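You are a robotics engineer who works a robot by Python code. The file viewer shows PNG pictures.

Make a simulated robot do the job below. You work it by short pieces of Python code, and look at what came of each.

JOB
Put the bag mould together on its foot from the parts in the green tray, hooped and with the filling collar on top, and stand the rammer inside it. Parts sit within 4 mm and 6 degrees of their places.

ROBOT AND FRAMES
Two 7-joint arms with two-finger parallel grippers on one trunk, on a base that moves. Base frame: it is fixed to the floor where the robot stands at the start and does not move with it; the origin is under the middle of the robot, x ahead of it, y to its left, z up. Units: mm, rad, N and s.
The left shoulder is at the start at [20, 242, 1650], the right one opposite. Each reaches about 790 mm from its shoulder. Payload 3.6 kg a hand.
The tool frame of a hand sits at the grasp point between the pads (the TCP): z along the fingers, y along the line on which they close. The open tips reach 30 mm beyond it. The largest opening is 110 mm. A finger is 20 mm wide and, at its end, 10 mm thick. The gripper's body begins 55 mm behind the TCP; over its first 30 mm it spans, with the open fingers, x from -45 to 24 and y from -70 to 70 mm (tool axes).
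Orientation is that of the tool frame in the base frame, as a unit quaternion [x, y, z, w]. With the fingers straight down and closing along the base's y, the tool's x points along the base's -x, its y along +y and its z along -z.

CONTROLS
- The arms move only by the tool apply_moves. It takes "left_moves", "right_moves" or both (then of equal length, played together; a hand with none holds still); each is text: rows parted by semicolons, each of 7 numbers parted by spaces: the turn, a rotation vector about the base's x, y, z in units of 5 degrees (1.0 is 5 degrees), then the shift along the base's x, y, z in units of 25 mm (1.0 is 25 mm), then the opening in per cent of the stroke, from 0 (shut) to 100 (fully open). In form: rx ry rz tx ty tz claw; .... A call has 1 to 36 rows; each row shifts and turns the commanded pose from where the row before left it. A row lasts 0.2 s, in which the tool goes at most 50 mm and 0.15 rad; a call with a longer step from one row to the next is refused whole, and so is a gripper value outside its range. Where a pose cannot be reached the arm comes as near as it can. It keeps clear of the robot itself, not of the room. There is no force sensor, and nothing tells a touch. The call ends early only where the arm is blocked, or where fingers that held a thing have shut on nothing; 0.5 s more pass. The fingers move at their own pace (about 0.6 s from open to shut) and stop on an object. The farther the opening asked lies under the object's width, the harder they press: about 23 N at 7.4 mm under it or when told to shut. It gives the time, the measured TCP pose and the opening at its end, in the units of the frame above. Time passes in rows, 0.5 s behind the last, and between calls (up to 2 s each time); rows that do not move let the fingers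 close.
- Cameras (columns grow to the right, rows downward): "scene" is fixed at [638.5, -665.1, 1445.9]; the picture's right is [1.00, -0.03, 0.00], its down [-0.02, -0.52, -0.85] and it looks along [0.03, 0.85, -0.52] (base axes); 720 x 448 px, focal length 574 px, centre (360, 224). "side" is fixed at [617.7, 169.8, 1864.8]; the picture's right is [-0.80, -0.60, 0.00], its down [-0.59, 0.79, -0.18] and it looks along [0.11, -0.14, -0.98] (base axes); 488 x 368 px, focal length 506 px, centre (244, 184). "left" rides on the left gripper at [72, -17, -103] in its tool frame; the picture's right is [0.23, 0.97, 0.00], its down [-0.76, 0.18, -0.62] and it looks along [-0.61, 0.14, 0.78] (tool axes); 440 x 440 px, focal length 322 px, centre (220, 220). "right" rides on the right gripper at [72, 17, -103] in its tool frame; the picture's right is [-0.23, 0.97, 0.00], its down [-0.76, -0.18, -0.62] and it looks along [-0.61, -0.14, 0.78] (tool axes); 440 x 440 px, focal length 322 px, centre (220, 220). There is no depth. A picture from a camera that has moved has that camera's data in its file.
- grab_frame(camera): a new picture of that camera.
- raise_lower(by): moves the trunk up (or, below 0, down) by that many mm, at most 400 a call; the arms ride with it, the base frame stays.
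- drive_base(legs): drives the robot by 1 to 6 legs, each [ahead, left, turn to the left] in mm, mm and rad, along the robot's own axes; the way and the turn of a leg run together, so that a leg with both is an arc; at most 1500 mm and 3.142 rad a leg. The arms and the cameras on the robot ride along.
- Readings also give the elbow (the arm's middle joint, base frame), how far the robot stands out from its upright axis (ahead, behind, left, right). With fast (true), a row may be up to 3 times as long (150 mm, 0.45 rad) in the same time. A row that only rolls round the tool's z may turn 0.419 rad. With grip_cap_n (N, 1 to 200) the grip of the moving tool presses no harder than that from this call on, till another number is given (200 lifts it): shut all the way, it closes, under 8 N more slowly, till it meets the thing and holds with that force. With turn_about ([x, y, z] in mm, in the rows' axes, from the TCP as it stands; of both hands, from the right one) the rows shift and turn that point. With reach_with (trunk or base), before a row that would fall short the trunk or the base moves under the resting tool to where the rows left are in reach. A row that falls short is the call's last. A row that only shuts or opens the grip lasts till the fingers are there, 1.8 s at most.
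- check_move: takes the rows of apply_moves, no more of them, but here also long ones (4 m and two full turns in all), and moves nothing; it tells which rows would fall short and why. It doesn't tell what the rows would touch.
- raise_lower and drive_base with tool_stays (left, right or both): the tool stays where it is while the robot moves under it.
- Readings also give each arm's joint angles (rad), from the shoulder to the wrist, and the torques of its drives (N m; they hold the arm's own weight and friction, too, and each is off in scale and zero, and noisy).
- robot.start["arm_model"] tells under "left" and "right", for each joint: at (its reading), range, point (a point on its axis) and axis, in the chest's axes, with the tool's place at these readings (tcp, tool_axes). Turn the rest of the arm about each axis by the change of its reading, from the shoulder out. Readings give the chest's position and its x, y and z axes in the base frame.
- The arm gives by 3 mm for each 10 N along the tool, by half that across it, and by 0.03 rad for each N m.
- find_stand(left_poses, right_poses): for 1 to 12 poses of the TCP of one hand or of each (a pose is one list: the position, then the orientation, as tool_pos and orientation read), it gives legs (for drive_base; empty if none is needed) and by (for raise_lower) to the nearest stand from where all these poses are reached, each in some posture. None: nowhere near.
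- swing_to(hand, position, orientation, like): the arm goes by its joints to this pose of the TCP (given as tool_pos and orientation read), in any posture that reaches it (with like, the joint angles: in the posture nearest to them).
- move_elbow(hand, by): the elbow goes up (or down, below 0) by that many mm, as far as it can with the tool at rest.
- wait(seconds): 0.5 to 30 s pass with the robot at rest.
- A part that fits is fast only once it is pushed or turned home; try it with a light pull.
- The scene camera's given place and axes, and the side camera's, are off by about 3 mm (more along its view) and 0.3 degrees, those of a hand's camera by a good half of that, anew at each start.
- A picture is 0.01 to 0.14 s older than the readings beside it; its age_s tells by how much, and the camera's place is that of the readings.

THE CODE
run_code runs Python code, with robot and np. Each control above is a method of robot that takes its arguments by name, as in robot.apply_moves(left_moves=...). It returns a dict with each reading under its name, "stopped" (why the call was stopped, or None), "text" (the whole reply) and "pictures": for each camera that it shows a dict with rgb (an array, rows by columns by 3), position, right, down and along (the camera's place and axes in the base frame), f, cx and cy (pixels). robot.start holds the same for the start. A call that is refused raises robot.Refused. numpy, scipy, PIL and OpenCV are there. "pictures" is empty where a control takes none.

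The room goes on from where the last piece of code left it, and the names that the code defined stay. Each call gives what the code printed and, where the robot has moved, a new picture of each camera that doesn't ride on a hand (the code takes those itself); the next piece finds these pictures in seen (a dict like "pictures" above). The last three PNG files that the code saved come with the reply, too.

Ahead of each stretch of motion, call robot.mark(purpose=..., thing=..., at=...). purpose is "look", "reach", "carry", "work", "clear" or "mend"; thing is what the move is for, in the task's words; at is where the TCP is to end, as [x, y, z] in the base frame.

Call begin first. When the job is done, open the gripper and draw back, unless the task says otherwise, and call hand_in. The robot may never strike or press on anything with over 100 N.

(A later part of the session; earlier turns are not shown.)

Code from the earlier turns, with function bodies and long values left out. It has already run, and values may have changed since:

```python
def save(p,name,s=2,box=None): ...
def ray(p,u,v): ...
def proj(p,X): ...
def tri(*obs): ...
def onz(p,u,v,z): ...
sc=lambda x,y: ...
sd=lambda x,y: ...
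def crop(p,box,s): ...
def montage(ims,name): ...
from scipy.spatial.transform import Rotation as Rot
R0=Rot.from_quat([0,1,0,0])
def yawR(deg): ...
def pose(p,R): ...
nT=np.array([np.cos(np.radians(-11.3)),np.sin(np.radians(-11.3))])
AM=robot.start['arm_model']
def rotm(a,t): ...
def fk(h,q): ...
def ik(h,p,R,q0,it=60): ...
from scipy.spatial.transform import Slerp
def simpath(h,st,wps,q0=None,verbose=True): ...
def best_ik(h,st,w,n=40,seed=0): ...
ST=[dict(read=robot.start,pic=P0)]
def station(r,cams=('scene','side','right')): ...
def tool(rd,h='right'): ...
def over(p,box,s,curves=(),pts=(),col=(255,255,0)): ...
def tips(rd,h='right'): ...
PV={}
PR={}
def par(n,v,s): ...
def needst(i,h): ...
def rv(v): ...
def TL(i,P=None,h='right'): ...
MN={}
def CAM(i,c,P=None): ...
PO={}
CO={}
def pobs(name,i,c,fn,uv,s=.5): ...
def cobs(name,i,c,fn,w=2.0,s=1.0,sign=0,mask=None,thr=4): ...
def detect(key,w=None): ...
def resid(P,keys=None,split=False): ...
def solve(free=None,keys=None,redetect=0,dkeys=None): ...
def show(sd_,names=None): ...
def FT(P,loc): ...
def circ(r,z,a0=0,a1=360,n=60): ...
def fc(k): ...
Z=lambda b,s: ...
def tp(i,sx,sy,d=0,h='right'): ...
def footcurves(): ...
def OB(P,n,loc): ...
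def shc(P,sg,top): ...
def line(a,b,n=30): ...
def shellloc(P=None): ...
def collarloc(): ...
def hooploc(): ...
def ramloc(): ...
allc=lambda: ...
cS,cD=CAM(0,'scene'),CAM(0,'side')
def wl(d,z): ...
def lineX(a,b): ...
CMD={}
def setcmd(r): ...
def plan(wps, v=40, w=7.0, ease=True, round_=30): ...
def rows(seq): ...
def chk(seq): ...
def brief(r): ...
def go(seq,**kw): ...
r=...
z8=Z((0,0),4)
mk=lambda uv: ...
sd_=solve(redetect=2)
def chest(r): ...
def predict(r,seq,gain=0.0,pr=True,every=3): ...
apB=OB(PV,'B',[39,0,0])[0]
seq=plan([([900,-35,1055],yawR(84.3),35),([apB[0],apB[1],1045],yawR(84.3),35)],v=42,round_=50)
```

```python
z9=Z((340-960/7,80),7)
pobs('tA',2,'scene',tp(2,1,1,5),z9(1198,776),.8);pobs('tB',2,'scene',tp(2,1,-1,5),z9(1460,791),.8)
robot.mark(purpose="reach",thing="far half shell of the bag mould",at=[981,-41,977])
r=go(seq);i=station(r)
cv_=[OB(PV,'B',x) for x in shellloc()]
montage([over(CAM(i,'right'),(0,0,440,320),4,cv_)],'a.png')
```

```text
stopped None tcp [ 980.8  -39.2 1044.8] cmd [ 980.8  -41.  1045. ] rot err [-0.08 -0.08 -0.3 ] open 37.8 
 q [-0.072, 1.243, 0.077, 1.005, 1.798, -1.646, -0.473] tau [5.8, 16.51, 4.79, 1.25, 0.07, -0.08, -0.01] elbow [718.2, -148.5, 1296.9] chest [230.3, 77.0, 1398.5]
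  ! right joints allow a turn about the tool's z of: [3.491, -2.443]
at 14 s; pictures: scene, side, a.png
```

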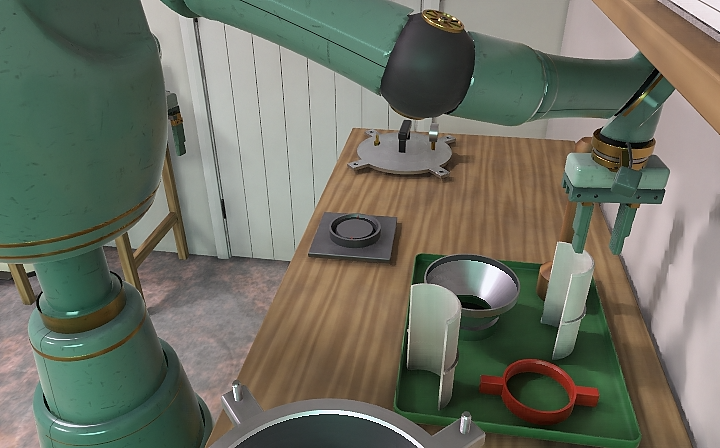

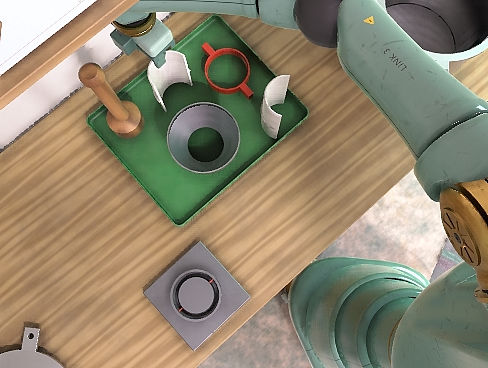

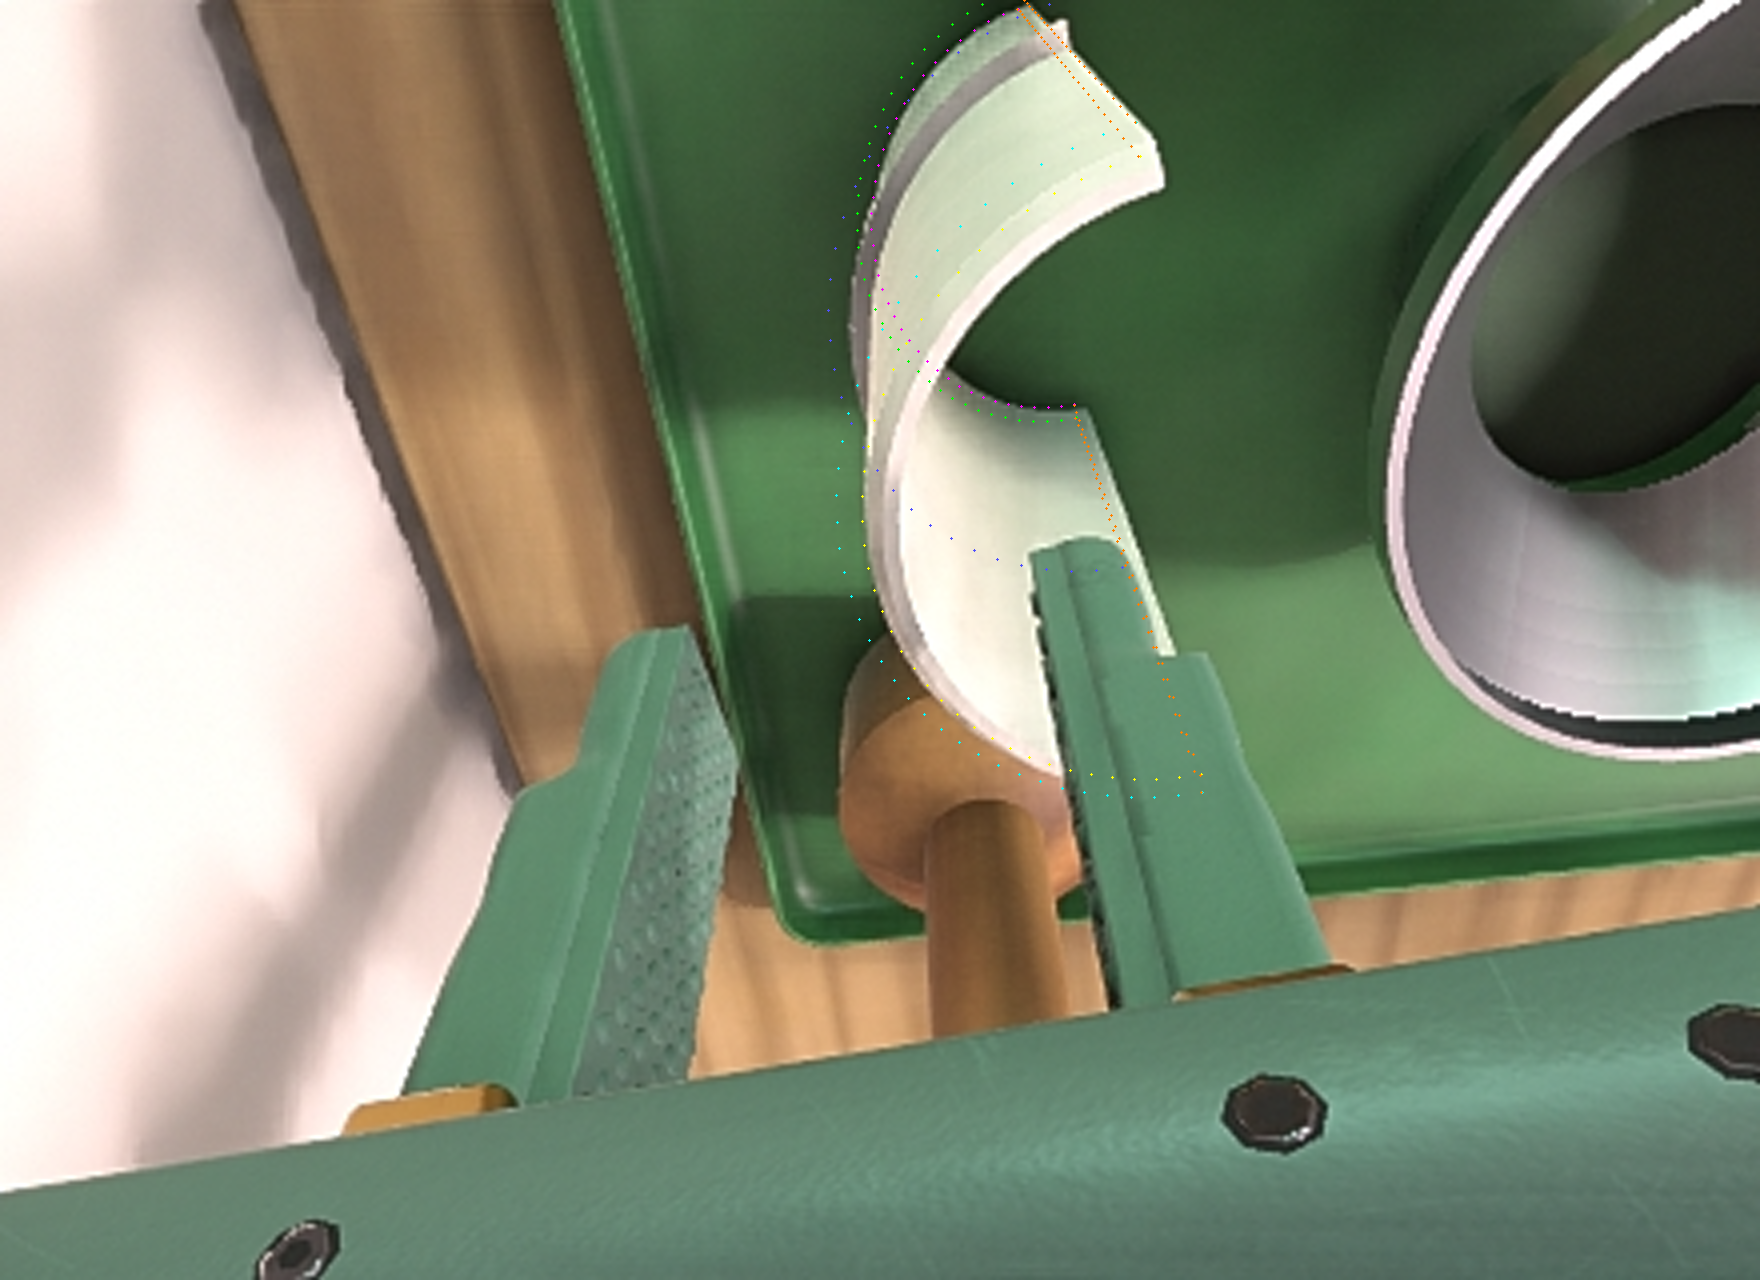

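```python
par('shd',[37,40.5,148,38.8,143,1.5,44,70],[5,5,5,5,5,.7,5,5]) # Rin,Rout,h,Rtop,hcham,gap,Rledge,hledge
for k in list(PO):
    if k[0][:2] in('A ','B '): PO[k]=PO[k][:2]+(1.2,)
def shp(P,r,z,sg): 
    d=P['shd'];return [d[5],sg*d[r],d[z] if z else 0]
pobs('Bti-',3,'right',lambda P:OB(P,'B',shp(P,0,2,-1)),z8(1165,186),.5)
pobs('Bco-',3,'right',lambda P:OB(P,'B',shp(P,1,4,-1)),z8(1152,134),.7)
pobs('Bbi+',3,'right',lambda P:OB(P,'B',shp(P,0,0,1)),z8(1086,409),.5)
pobs('Bbo-',3,'right',lambda P:OB(P,'B',shp(P,1,0,-1)),z8(1029,4),.6)
sd_=solve(['B','shd','n_right3']);show(sd_)
def sc_(n,r,z,a0,a1,m=30): return lambda P:OB(P,n,circ(P['shd'][r],P['shd'][z] if z else 0,a0,a1,m))
def shellloc(P=None):
    P=P or PV;d=P['shd'];return [circ(d[0],d[2],-88,88,40),circ(d[3],d[2],-88,88,40),circ(d[1],d[4],-88,88,40),circ(d[0],0,-88,88,40),circ(d[1],0,-88,88,40),
      np.vstack([line(shp(P,r,0,s),shp(P,r,z,s)) for s in(-1,1) for r,z in [(0,2),(1,4)]]),circ(d[6],d[7],-88,88,30)]
cobs('Btin',3,'right',sc_('B',0,2,-86,-45),5,sign=0,s=.7)
cobs('Bbin',3,'right',sc_('B',0,0,40,85,15),3)
cobs('Bbout',3,'right',sc_('B',1,0,-85,-35,15),3)
cobs('Bcham',3,'right',sc_('B',1,4,-5,15,12),5)
cobs('Btout',3,'right',sc_('B',3,2,42,58,12),4)
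cobs('Bled',3,'right',sc_('B',6,7,-25,5,12),3)
cobs('Bedge',3,'right',lambda P:OB(P,'B',line(shp(P,0,0,1),np.array(shp(P,0,0,1))+[0,0,110],15)),3)
cobs('Cout',3,'right',lambda P:OB(P,'C',circ(P['cd'][0],P['cd'][2],30,95,25)),3)
cobs('Cthr',3,'right',lambda P:OB(P,'C',circ(P['cd'][4],P['cd'][5],60,120,15)),3)
for n in 'AB':
    cobs(n+'tout',0,'side',sc_(n,3,2,-80,-10 if n=='A' else 50,20),2)
    cobs(n+'tout',0,'scene',sc_(n,3,2,-20,80,20),2,s=1.5)
cobs('About',0,'side',sc_('A',1,0,30,85,12),2);cobs('Bbin',0,'side',sc_('B',0,0,-80,60,20),2)
cobs('Abin',0,'scene',sc_('A',0,0,30,85,12),2);cobs('About',0,'scene',sc_('A',1,0,-85,-45,10),2);cobs('Bbout',0,'scene',sc_('B',1,0,-85,-35,10),2)
sd_=solve(redetect=3);show(sd_,['foot','fd','A','B','shd','C','cd','cam_right','n_right2','n_right3'])
cv_=[OB(PV,'B',x) for x in shellloc()]+[OB(PV,'Rm',x) for x in ramloc()]
montage([over(CAM(3,'right'),(190,0,440,260),6,cv_)],'a.png')
```

```text
B [941.49, -35.8, 854.14, -5.5] +- [0.64, 0.73, 1.31, 0.36]
shd [37.11, 40.87, 147.85, 38.8, 142.29, 0.69, 44.0, 70.0] +- [0.29, 0.4, 0.99, 5.0, 1.78, 0.6, 5.0, 5.0]
n_right3 [0.72, -1.0, -0.23, -0.02, -0.01, 0.01] +- [0.6, 0.58, 0.68, 0.06, 0.06, 0.06]
foot [665.34, 258.63, 858.65, -10.07] +- [0.53, 0.65, 0.86, 0.12]
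fd [73.99, 48.87, 44.44, 18.66, 34.22, 13.33, 41.47, 13.35] +- [0.18, 0.14, 0.13, 0.39, 0.12, 0.41, 0.51, 0.97]
A [743.27, -124.65, 854.91, 24.92] +- [0.67, 0.71, 1.03, 1.0]
B [939.71, -35.6, 854.62, -5.13] +- [0.61, 0.59, 1.09, 0.22]
shd [36.79, 40.95, 147.96, 39.17, 144.0, 1.72, 44.28, 68.33] +- [0.22, 0.21, 0.87, 0.42, 1.1, 0.23, 0.35, 4.03]
C [832.05, 12.88, 855.0, 0.0] +- [0.52, 0.56, 0.01, 0.01]
cd [67.16, 67.12, 75.65, 65.02, 36.5, 19.7] +- [0.21, 0.22, 0.74, 0.79, 0.15, 0.82]
cam_right [1.21, 0.19, 2.19, 0.09, 0.0, -0.07] +- [0.26, 0.27, 0.38, 0.09, 0.08, 0.07]
n_right2 [-0.72, 0.37, -0.08, 0.03, 0.02, -0.01] +- [0.45, 0.47, 0.51, 0.06, 0.06, 0.06]
n_right3 [0.3, -0.71, 0.5, -0.04, -0.0, -0.0] +- [0.59, 0.55, 0.58, 0.06, 0.05, 0.06]
at 14 s; pictures: a.png
```

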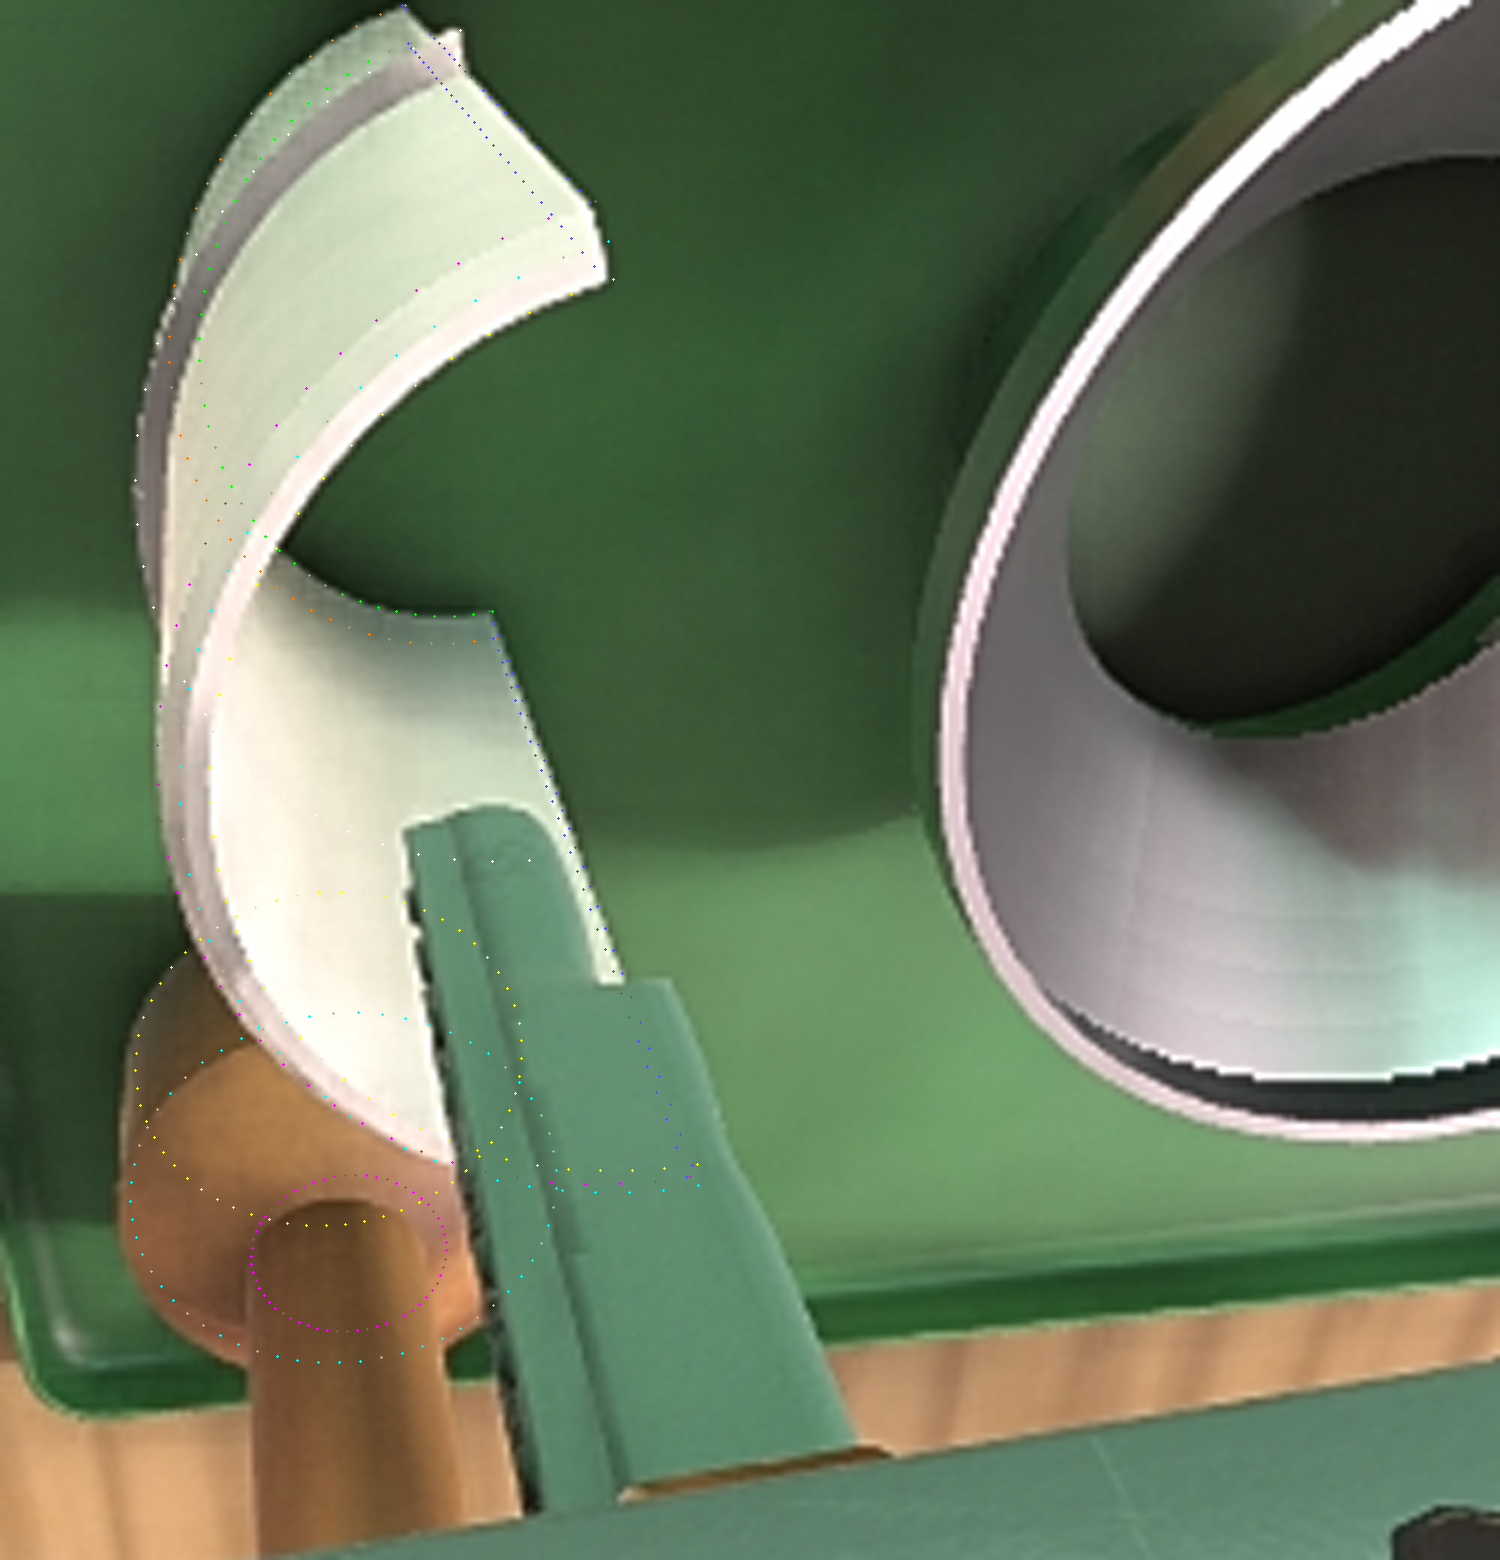

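```python
for k in CO:
    if k[0]=='Cout': CO[k]['sign']=1
    if k[0]=='Cin': CO[k]['sign']=-1
PV['cd'][0]=70.2
sd_=solve(redetect=2);show(sd_,['foot','A','B','shd','C','cd','cam_right','n_right3'])
apB=OB(PV,'B',[38.1,0,0])[0];yB=90+PV['B'][3]
t3,R3=TL(3);print('tool now',t3,'cmd',CMD['p'],'apex',apB,yB)
tgt=np.r_[apB[:2]-.5*(t3-CMD['p'])[:2],979]
seq=plan([(np.r_[tgt[:2],1020],yawR(yB),30),(tgt,yawR(yB),20)],v=22,round_=5)
robot.mark(purpose="reach",thing="far half shell of the bag mould",at=tgt.tolist())
seq+=[(tgt,yawR(yB),12),(tgt,yawR(yB),0)]
if chk(seq):
    r=go(seq);i=station(r);needst(i,'right')
    cv_=[OB(PV,'B',x) for x in shellloc()]
    montage([over(CAM(i,'right'),(150,0,440,280),4,cv_),over(CAM(i,'scene'),(520,200,660,370),6,cv_)],'a.png')
```

```text
foot [665.3, 258.55, 858.69, -10.07] +- [0.53, 0.65, 0.86, 0.12]
A [743.22, -124.69, 854.79, 24.91] +- [0.67, 0.71, 1.03, 1.0]
B [939.69, -35.55, 854.41, -5.15] +- [0.61, 0.59, 1.09, 0.22]
shd [36.78, 40.99, 147.93, 39.25, 144.07, 1.71, 44.31, 68.32] +- [0.22, 0.21, 0.86, 0.41, 1.1, 0.23, 0.35, 4.03]
C [831.93, 12.79, 855.0, 0.0] +- [0.52, 0.56, 0.01, 0.01]
cd [69.99, 67.16, 75.87, 65.04, 36.51, 19.81] +- [0.21, 0.22, 0.75, 0.79, 0.15, 0.83]
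cam_right [1.23, 0.23, 2.17, 0.1, -0.0, -0.07] +- [0.26, 0.27, 0.38, 0.09, 0.08, 0.07]
n_right3 [0.3, -0.71, 0.53, -0.03, 0.0, -0.0] +- [0.58, 0.55, 0.58, 0.06, 0.05, 0.06]
tool now [ 981.09787891  -39.91371076 1045.32539918] cmd [ 980.79960783  -40.98499883 1045.        ] apex [977.63846656 -38.96714619 854.40686303] 84.85339025773915
7 rows: every row is in reach
stopped None tcp [976.7 -37.8 980. ] cmd [977.5 -39.5 979. ] rot err [ 0.    0.   -0.21] open 4.8 
 q [0.108, 1.098, -0.038, 0.824, 1.632, -1.543, -0.618] tau [5.46, 14.59, 3.25, 1.91, 0.05, -0.16, 0.02] elbow [715.9, -118.9, 1259.6] chest [230.2, 77.1, 1398.5]
  ! right joints allow a turn about the tool's z of: [3.665, -2.269]
at 16 s; pictures: scene, side, a.png
```

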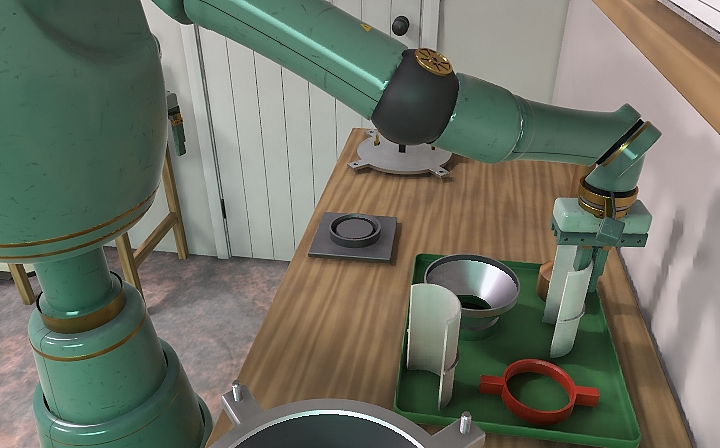

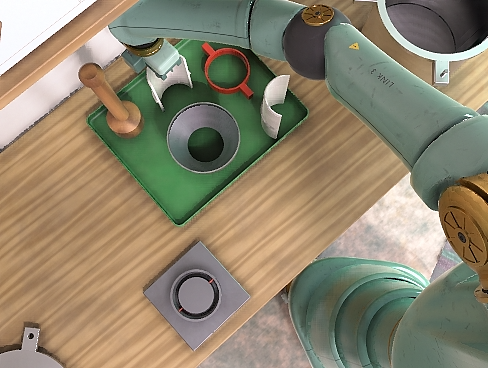

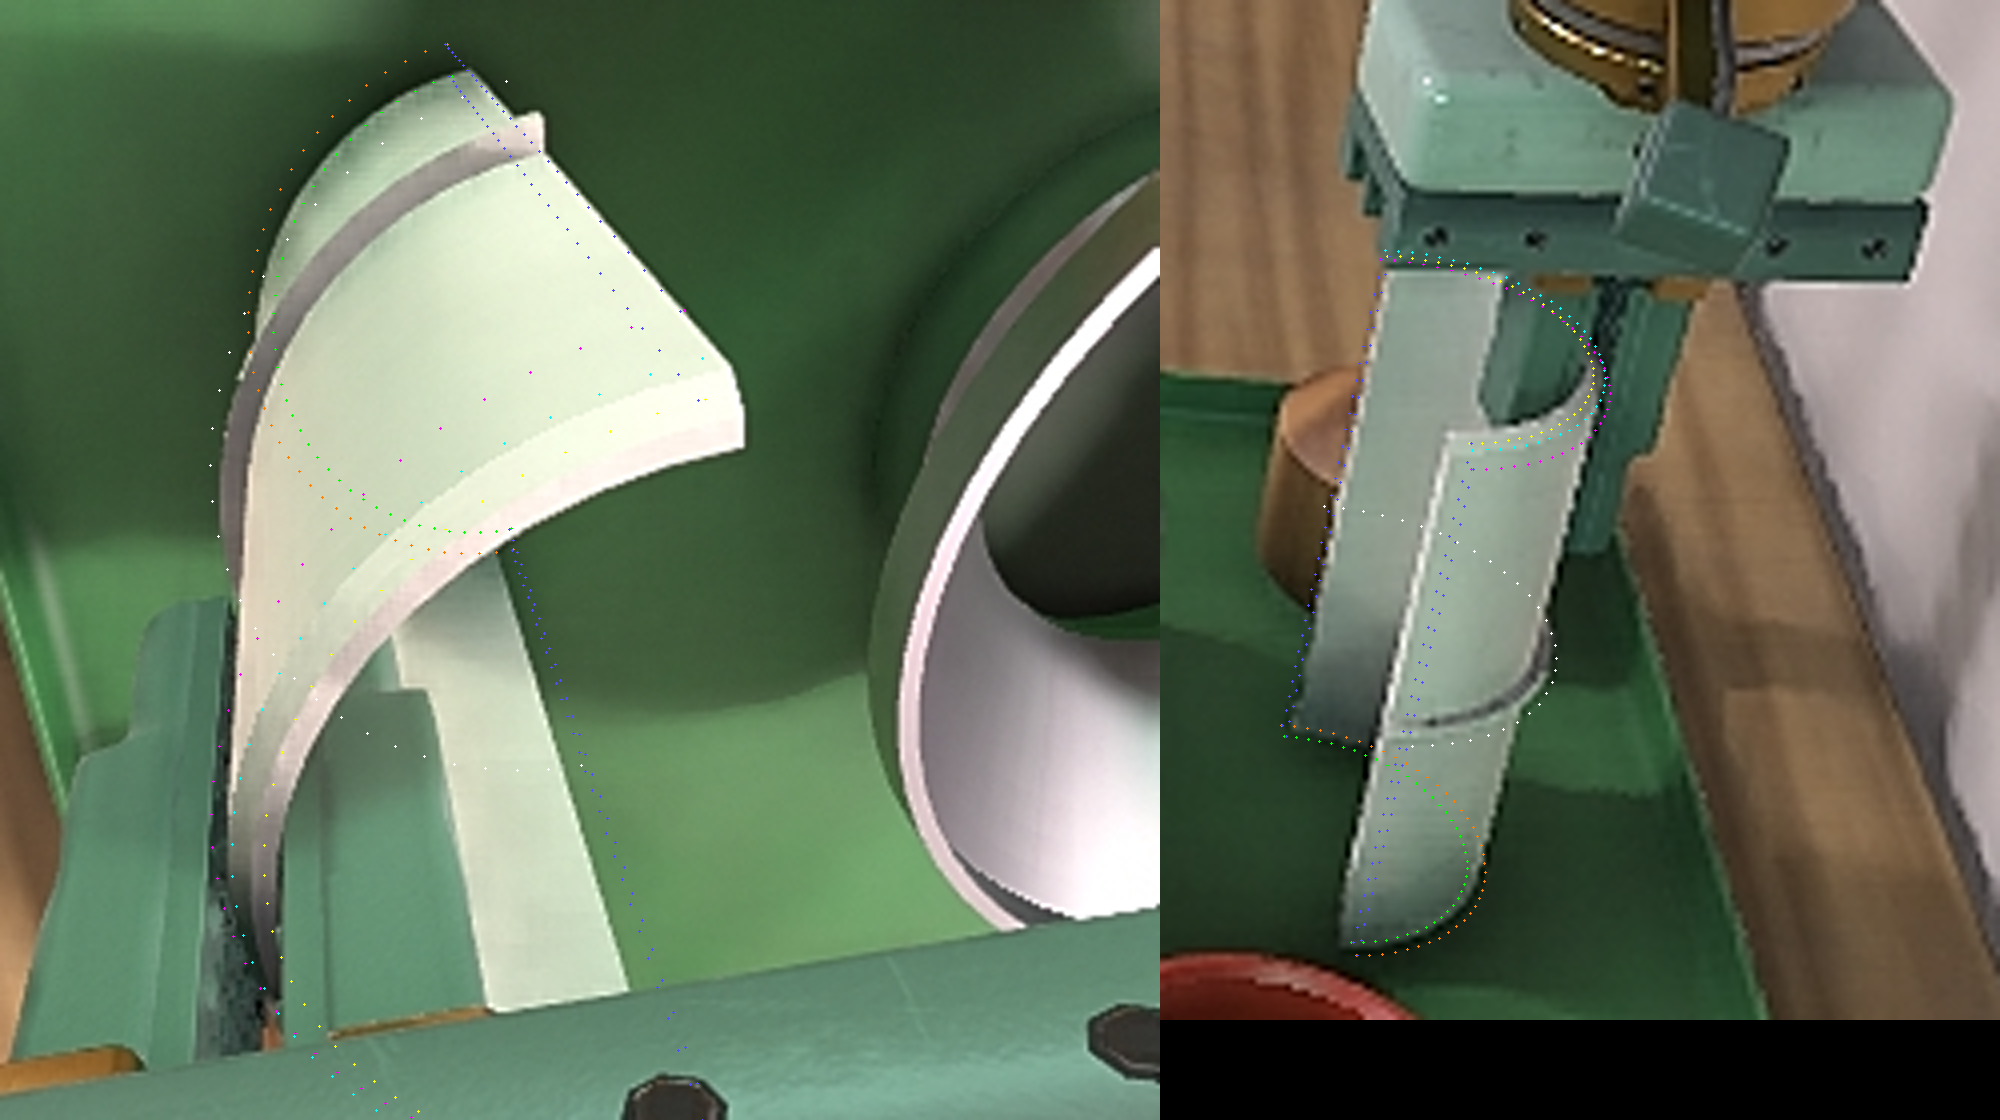

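```python
NOM={}
def HP(P,n,i):
    t,R=TL(i,P);g=P[n];return t+R@g[:3],R@rv(g[3:])@NOM[n]
def HB(P,n,i,loc):
    t,R=HP(P,n,i);return np.atleast_2d(loc)@R.T+t
NB=np.array([[0,-1,0],[-1,0,0],[0,0,-1.]]).T
NOM['gB4']=NB;par('gB4',[0,38,125.5,0,0,3],[10,10,10,5,5,10])
za=Z((150,0),4);zb=Z((520-1160/6,200),6)
def hp(n,i,c,nm,loc,uv,s=.6): pobs(n+nm,i,c,lambda P:HB(P,n,i,loc(P)),uv,s)
n='gB4'
hp(n,4,'right','ti-',lambda P:shp(P,0,2,-1),za(745,447));hp(n,4,'right','co-',lambda P:shp(P,1,4,-1),za(733,367),1);hp(n,4,'right','bo-',lambda P:shp(P,1,0,-1),za(471,68))
hp(n,4,'scene','t-',lambda P:shp(P,0,2,-1),zb(1448,432),1);hp(n,4,'scene','b-',lambda P:shp(P,1,0,-1),zb(1338,947),1);hp(n,4,'scene','b+',lambda P:shp(P,0,0,1),zb(1290,735),1)
kf=lambda n:(lambda k:k[0].startswith(n))
show(solve([n],kf(n)))
def hc(n,i,c,nm,loc,w=2,**kw): cobs(n+nm,i,c,lambda P:HB(P,n,i,loc(P)),w,**kw)
def sl_(r,z,a0,a1,m=20): return lambda P:circ(P['shd'][r],P['shd'][z] if z else 0,a0,a1,m)
def se_(r,sg,z0,z1,m=15): return lambda P:line(np.array(shp(P,r,0,sg))+[0,0,z0],np.array(shp(P,r,0,sg))+[0,0,z1],m)
def addB(n,i):
    hc(n,i,'right','tin',sl_(0,2,-86,-65,12),4);hc(n,i,'right','bout',sl_(1,0,-85,-35,15),3)
    hc(n,i,'right','e-',se_(1,-1,85,140),3);hc(n,i,'right','e+',se_(0,1,20,125),3)
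addB(n,4);hc(n,4,'scene','e-',se_(0,-1,5,140));hc(n,4,'scene','e+',se_(1,1,5,135));hc(n,4,'scene','bout',sl_(1,0,-85,-35,10))
show(solve([n],kf(n),redetect=3));print(HP(PV,n,4))
def hview(n,i,locs,bR,bS,sR=4,sS=6,extra=[],name='a.png'):
    cv_=[HB(PV,n,i,x) for x in locs]+extra
    montage([over(CAM(i,'right'),bR,sR,cv_),over(CAM(i,'scene'),bS,sS,cv_)],name)
hview(n,4,shellloc(),(150,0,440,280),(520,200,660,370))
def toolfor(n,p,Ro):
    g=PV[n];Rt=Ro@(rv(g[3:])@NOM[n]).T;return np.array(p)-Rt@g[:3],Rot.from_matrix(Rt)
F=PV['foot'];pt,Rt=toolfor(n,F[:3],rv([0,0,F[3]]));print(pt,(Rt*R0.inv()).as_euler('xyz',degrees=True))
p0=CMD['p'];Rc=CMD['R']
seq=plan([(p0+[-3,0,50],Rc,0),(p0+[-22,0,98],Rc,0),(p0+[-110,15,102],Rc,0),(pt+[45,-50,85],Rt,0),(pt+[0,0,60],Rt,0),(pt+[0,0,30],Rt,0)],v=35,round_=25)
predict(r,seq,0,every=1);chk(seq)
print(np.round([s[0] for s in seq]))
```

```text
gB4 [-2.79, 37.61, 127.6, 0.04, 0.22, 3.89] +- [0.36, 0.78, 1.12, 0.16, 0.16, 1.1]
gB4 [-3.06, 37.17, 127.97, 0.01, 0.16, 4.64] +- [0.18, 0.18, 0.72, 0.11, 0.09, 0.16]
(array([939.97124461, -31.18891271, 852.04482498]), array([[ 9.84837505e-01,  1.73474693e-01,  2.00873105e-04],
       [-1.73396507e-01,  9.84888584e-01,  1.93331114e-03],
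       [ 8.77174429e-05, -1.91457529e-03,  9.99949362e-01]]))
[701.99493429 251.63993056 986.64314812] [ 3.75203058e-03 -1.58194714e-01  8.45766841e+01]
0 [ 0.06  1.13 -0.01  0.87  1.67 -1.56 -0.6 ] e 0.0 elbow [ 714. -128. 1265.] shelf 135
1 [-0.05  1.19  0.04  0.97  1.74 -1.59 -0.52] e 0.0 elbow [ 716. -144. 1282.] shelf 115
2 [-0.27  1.28  0.19  1.12  1.85 -1.6  -0.44] e 0.001 elbow [ 716. -165. 1309.] shelf 87
3 [-0.6   1.31  0.48  1.28  1.89 -1.63 -0.34] e 0.0 elbow [ 709. -186. 1327.] shelf 70
4 [-0.74  1.22  0.66  1.47  1.86 -1.71 -0.21] e 0.0 elbow [ 692. -206. 1318.] shelf 77
5 [-0.81  1.15  0.75  1.64  1.83 -1.76 -0.09] e 0.001 elbow [ 676. -222. 1310.] shelf 84
6 [-0.84  1.14  0.75  1.75  1.82 -1.76  0.02] e 0.0 elbow [ 672. -226. 1310.] shelf 90
7 [-0.83  1.2   0.68  1.82  1.81 -1.72  0.12] e 0.0 elbow [ 684. -217. 1317.] shelf 99
8 [-0.8   1.28  0.58  1.86  1.8  -1.65  0.21] e 0.0 elbow [ 699. -202. 1330.] shelf 110
9 [-0.76  1.39  0.46  1.9   1.79 -1.55  0.3 ] e 0.001 elbow [ 717. -182. 1350.] shelf 117
10 [-0.73  1.59  0.3   1.92  1.8  -1.34  0.36] e 0.001 elbow [ 739. -147. 1390.] shelf 110
11 [-0.82  1.84  0.24  1.93  1.82 -1.09  0.4 ] e 0.0 elbow [ 754.  -93. 1436.] shelf 107
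12 [-0.93  1.97  0.32  1.93  1.84 -1.    0.47] e 0.001 elbow [ 759.  -52. 1451.] shelf 111
13 [-1.02  2.09  0.38  1.91  1.85 -0.94  0.54] e 0.0 elbow [ 759.  -14. 1458.] shelf 118
14 [-1.1   2.2   0.43  1.9   1.84 -0.89  0.61] e 0.0 elbow [ 756.   22. 1458.] shelf 128
15 [-1.12  2.39  0.35  1.87  1.86 -0.71  0.63] e 0.001 elbow [ 741.   74. 1470.] shelf 153
16 [-1.12  2.54  0.24  1.83  1.92 -0.53  0.59] e 0.05 elbow [ 722.  112. 1480.] shelf 179
17 [-1.12  2.54  0.24  1.81  1.9  -0.5   0.6 ] e 0.121 elbow [ 722.  112. 1480.] shelf 179
18 rows: every row is in reach
[[ 977.  -40.  991.]
 [ 975.  -40. 1016.]
 [ 967.  -40. 1049.]
 [ 949.  -38. 1072.]
 [ 919.  -33. 1079.]
 [ 886.  -27. 1080.]
 [ 861.  -10. 1080.]
 [ 844.   19. 1079.]
 [ 828.   49. 1078.]
 [ 812.   79. 1077.]
 [ 796.  109. 1075.]
 [ 780.  139. 1074.]
 [ 764.  169. 1073.]
 [ 748.  198. 1070.]
 [ 728.  223. 1061.]
 [ 709.  244. 1047.]
 [ 702.  252. 1029.]
 [ 702.  252. 1017.]]
at 16 s; pictures: scene, side, a.png
```

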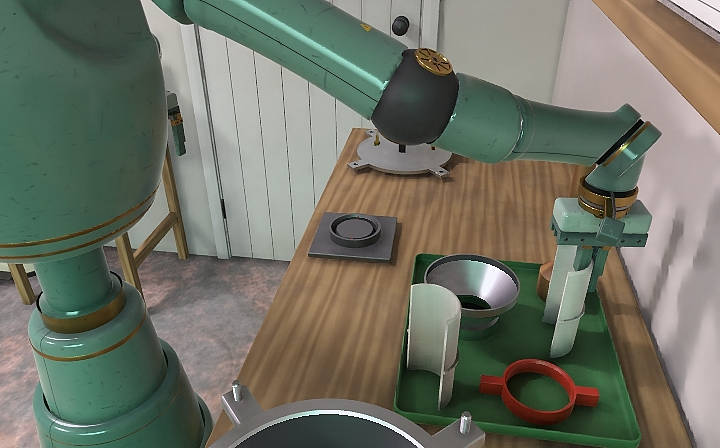

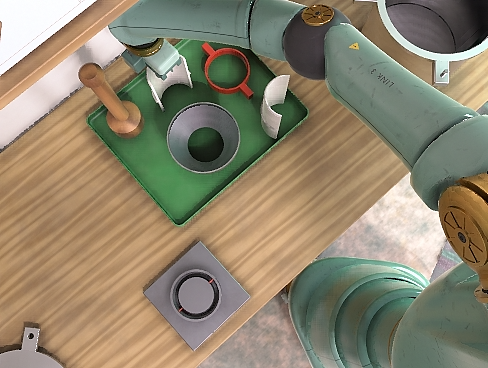

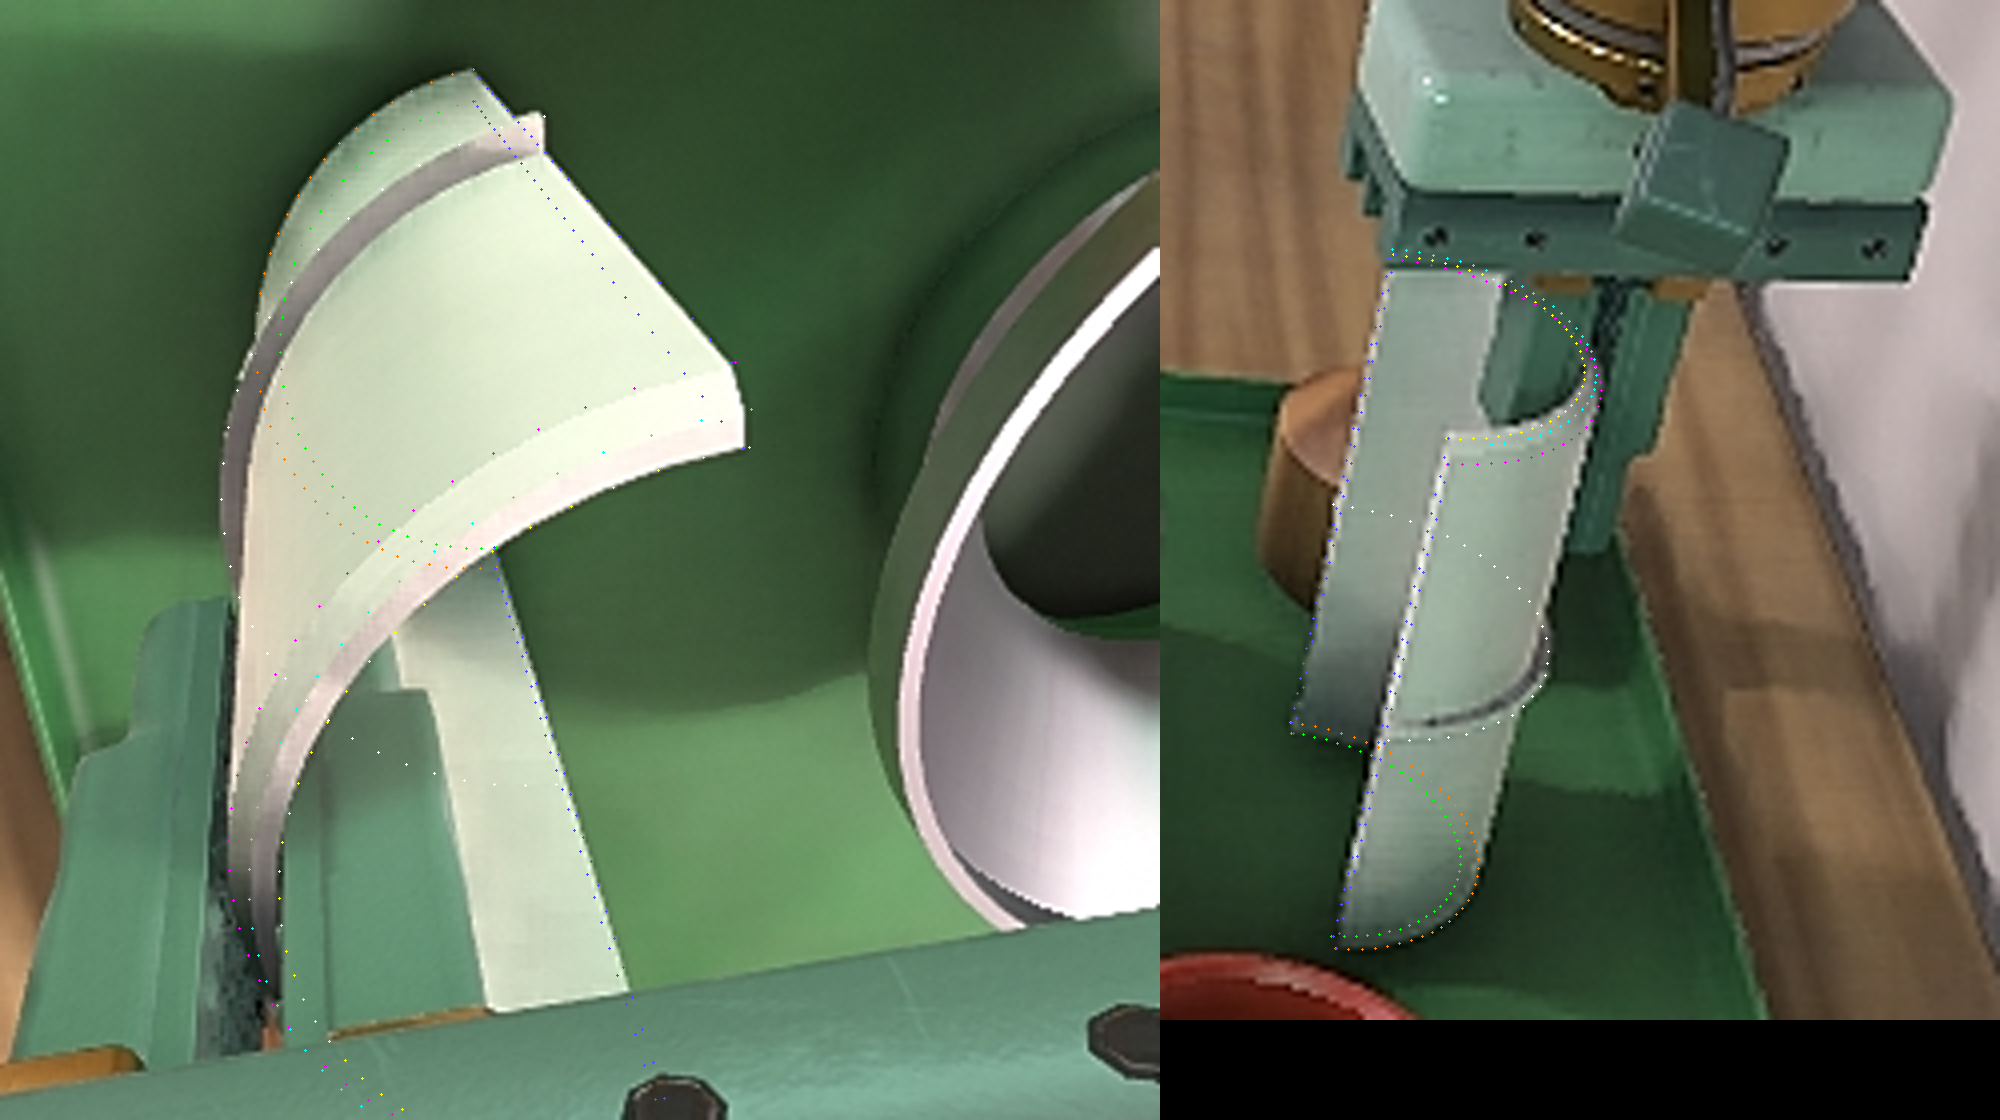

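```python
robot.mark(purpose="carry",thing="far half shell of the bag mould",at=pt.tolist())
r=go(seq);i=station(r);needst(i,'right')
n='gB5';NOM[n]=NB;par(n,PV['gB4'],[5,5,5,3,3,5])
hview(n,5,shellloc(),(150,0,440,280),(295,110,425,275),extra=footcurves())
```

```text
stopped None tcp [ 701.   250.3 1019.4] cmd [ 702.   251.6 1016.6] rot err [ 0.08 -0.08 -0.01] open 4.8 
 q [0.394, 0.834, -0.565, 1.82, 1.576, -2.042, 0.838] tau [9.74, 6.99, 5.03, 4.64, 0.14, 0.0, 0.05] elbow [694.7, -39.6, 1200.5] chest [230.3, 77.2, 1398.4]
  ! right joints allow a turn about the tool's z of: [2.094, -3.84]
at 21 s; pictures: scene, side, a.png
```

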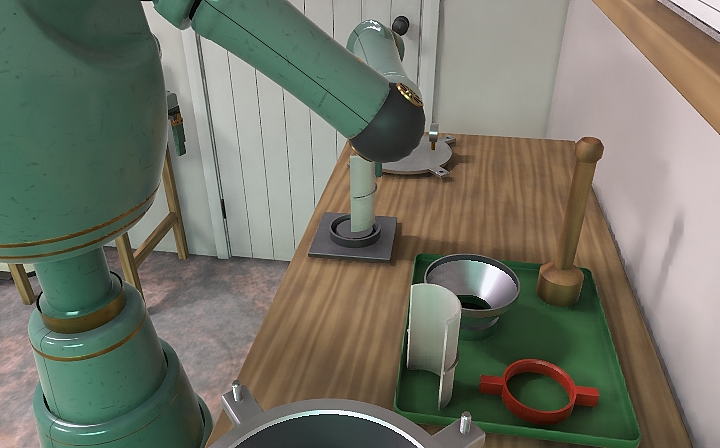

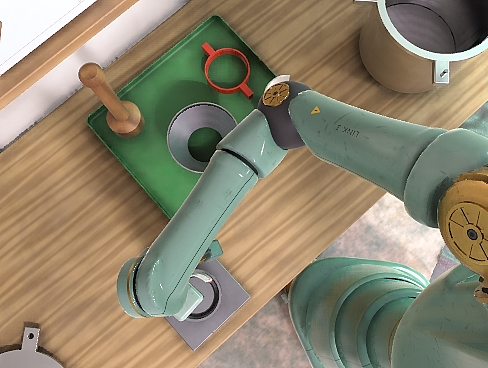

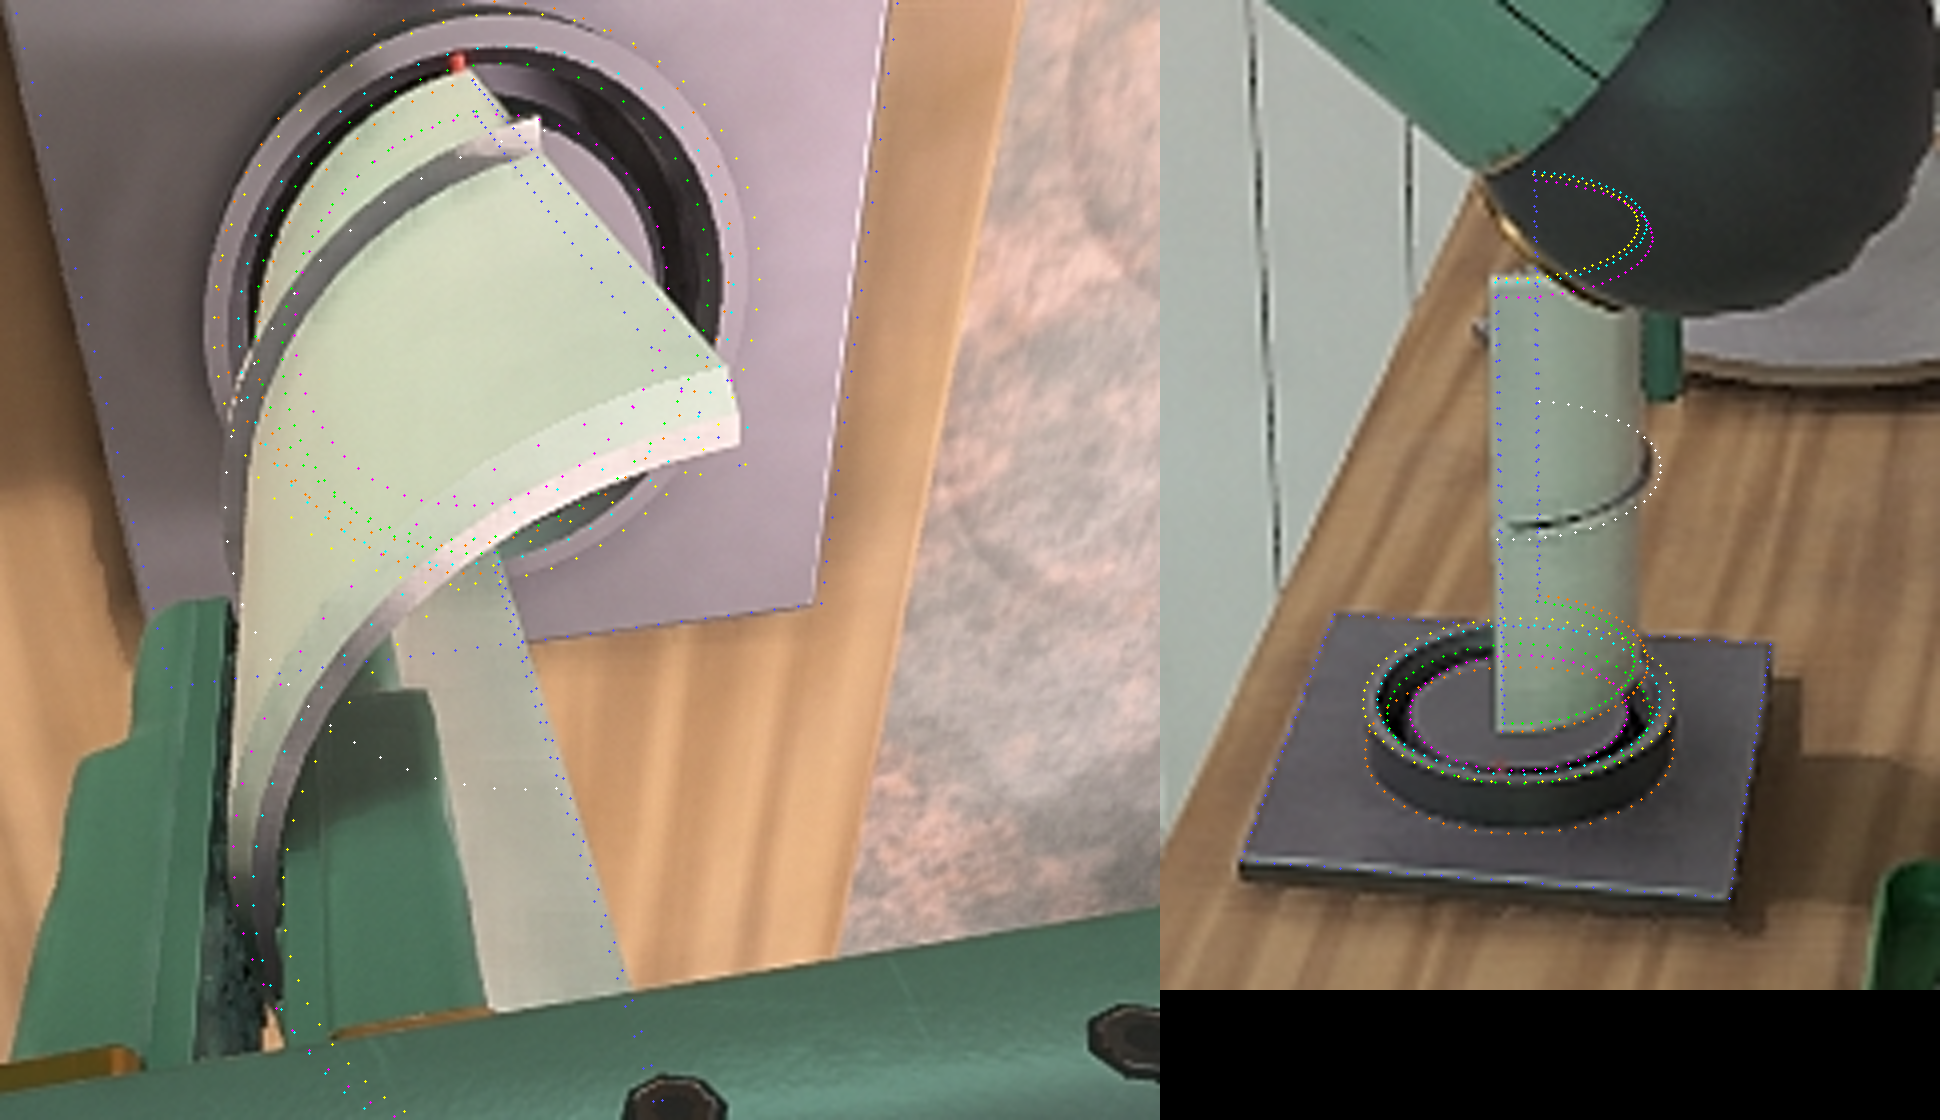

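```python
offs=[]
for j,s in enumerate(ST):
    p=s['pic']['right'];C=np.array([p['right'],p['down'],p['along']]).T;R=C@MN['right'].T
    offs.append(R.T@(p['position']-np.array(s['read']['right_tool_pos'])))
    pm=s['read']['pictures'].get('right')
    print(j,np.round(offs[-1],2),list(s['read']['pictures']), None if pm is None else np.round(pm['position']-p['position'],2))
print(ST[5]['g'].keys())
g=robot.grab_frame(camera='right')['pictures']['right'];print(g['position']-ST[5]['pic']['right']['position'])
```

```text
0 [  71.11   15.25 -102.47] ['scene', 'right', 'left', 'side'] [0. 0. 0.]
1 [  72.84   16.95 -104.6 ] [] None
2 [  73.06   15.89 -103.25] [] None
3 [  70.22   16.82 -104.02] [] None
4 [  70.48   15.61 -103.15] [] None
5 [  71.97   15.6  -104.17] [] None
dict_keys(['stopped', 'text', 'taken', 'pictures'])
[0. 0. 0.]
at 21 s; pictures: none, as the robot has not moved
```

```python
OFF=np.array([71.8,16.6,-103.3])
def fixst(j):
    s=ST[j]
    if s.get('fixed'):return
    p=dict(s['pic']['right']);C=np.array([p['right'],p['down'],p['along']]).T;R=C@MN['right'].T
    t=(np.array(s['read']['right_tool_pos'])+p['position']-R@OFF)/2
    s['read']=dict(s['read']);s['read']['right_tool_pos']=t;p['position']=t+R@OFF;s['pic']=dict(s['pic']);s['pic']['right']=p;s['fixed']=True
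    needst(j,'right');PR[f'n_right{j}'][1][:3]=.55
for j in range(len(ST)):fixst(j)
def stn(r):
    i=station(r);fixst(i);ST[i]['cmd']=(CMD['p'].copy(),CMD['R']);return i
ST[5]['cmd']=(CMD['p'].copy(),CMD['R'])
zb=Z((295-1160/6,110),6)
hp(n,5,'right','ti-',lambda P:shp(P,0,2,-1),za(740,446));hp(n,5,'right','co-',lambda P:shp(P,1,4,-1),za(726,366),.7);hp(n,5,'right','bo-',lambda P:shp(P,1,0,-1),za(469,70));hp(n,5,'right','to-',lambda P:shp(P,3,2,-1),za(739,409),.7)
hp(n,5,'scene','t-',lambda P:shp(P,0,2,-1),zb(1490,276),1);hp(n,5,'scene','b-',lambda P:shp(P,1,0,-1),zb(1496,733),.7)
pobs('c4',5,'right',fc('c4'),za(814,604))
solve([n,'n_right5'],lambda k:k[1]==5)
addB(n,5);hc(n,5,'scene','e-',se_(1,-1,5,140));hc(n,5,'scene','bout',sl_(1,0,-85,-35,10))
def ff(r,z,a0,a1,m=25): return lambda P:FT(P,circ(P['fd'][r],P['fd'][z],a0,a1,m))
def fe(a,b,t0=0,t1=1,m=20): return lambda P:line(fc(a)(P)[0]*(1-t0)+fc(b)(P)[0]*t0,fc(a)(P)[0]*(1-t1)+fc(b)(P)[0]*t1,m)
cobs('Rin',5,'right',ff(2,3,175,365,40),3,sign=-1);cobs('Rout',5,'right',ff(1,3,255,375,25),3,sign=1);cobs('Rplug',5,'right',ff(4,5,190,245,12),3,sign=1)
cobs('e34',5,'right',fe('c3','c4',.6,.95,10),3);cobs('e14',5,'right',fe('c1','c4',.3,.95,15),3);cobs('e23',5,'right',fe('c2','c3',.2,.8,15),3)
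cobs('Rout2',5,'right',ff(1,3,105,135,8),3)
sd_=solve(redetect=3);show(sd_,['foot','fd','A','B','shd','gB4','gB5','cam_right','n_right3','n_right4','n_right5'])
def rel(n,i,yaw=0):
    t,R=HP(PV,n,i);F=PV['foot'];print('rel foot',np.round(t-F[:3],2),'rot',np.round(Rot.from_matrix(R@rv([0,0,-F[3]-yaw])).as_rotvec(degrees=True),2))
rel(n,5);print(HP(PV,'gB4',4)[0])
hview(n,5,shellloc(),(150,0,440,280),(295,110,425,275),extra=footcurves())
```

```text
foot [665.73, 257.53, 859.53, -10.11] +- [0.38, 0.48, 0.68, 0.11]
fd [74.09, 48.83, 44.46, 18.49, 34.18, 13.23, 41.45, 13.23] +- [0.16, 0.12, 0.11, 0.35, 0.11, 0.39, 0.51, 0.96]
A [743.36, -125.94, 855.01, 24.86] +- [0.58, 0.62, 0.9, 1.0]
B [939.75, -37.14, 854.97, -5.22] +- [0.45, 0.49, 0.94, 0.21]
shd [36.86, 40.85, 148.04, 39.19, 144.49, 1.74, 44.3, 68.35] +- [0.17, 0.17, 0.59, 0.21, 0.7, 0.17, 0.33, 4.01]
gB4 [-0.28, 38.12, 126.46, -0.0, 0.17, 4.72] +- [0.39, 0.28, 1.15, 0.13, 0.14, 0.2]
gB5 [-0.34, 38.18, 127.15, 0.01, 0.18, 4.29] +- [0.36, 0.28, 0.92, 0.14, 0.14, 0.2]
cam_right [1.0, -0.18, 0.53, 0.07, -0.06, 0.01] +- [0.24, 0.25, 0.37, 0.08, 0.07, 0.06]
n_right3 [0.42, -0.29, 0.27, -0.02, 0.0, -0.01] +- [0.42, 0.42, 0.47, 0.05, 0.05, 0.06]
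n_right4 [0.08, 0.08, 0.13, -0.0, -0.0, -0.0] +- [0.46, 0.5, 0.53, 0.06, 0.06, 0.06]
n_right5 [-0.92, 0.41, -0.02, 0.02, 0.03, -0.01] +- [0.34, 0.37, 0.42, 0.06, 0.06, 0.06]
rel foot [-2.82 -2.3  33.07] rot [ 0.17 -0.13  0.49]
[939.42544282 -33.17857481 853.60207145]
at 21 s; pictures: a.png
```

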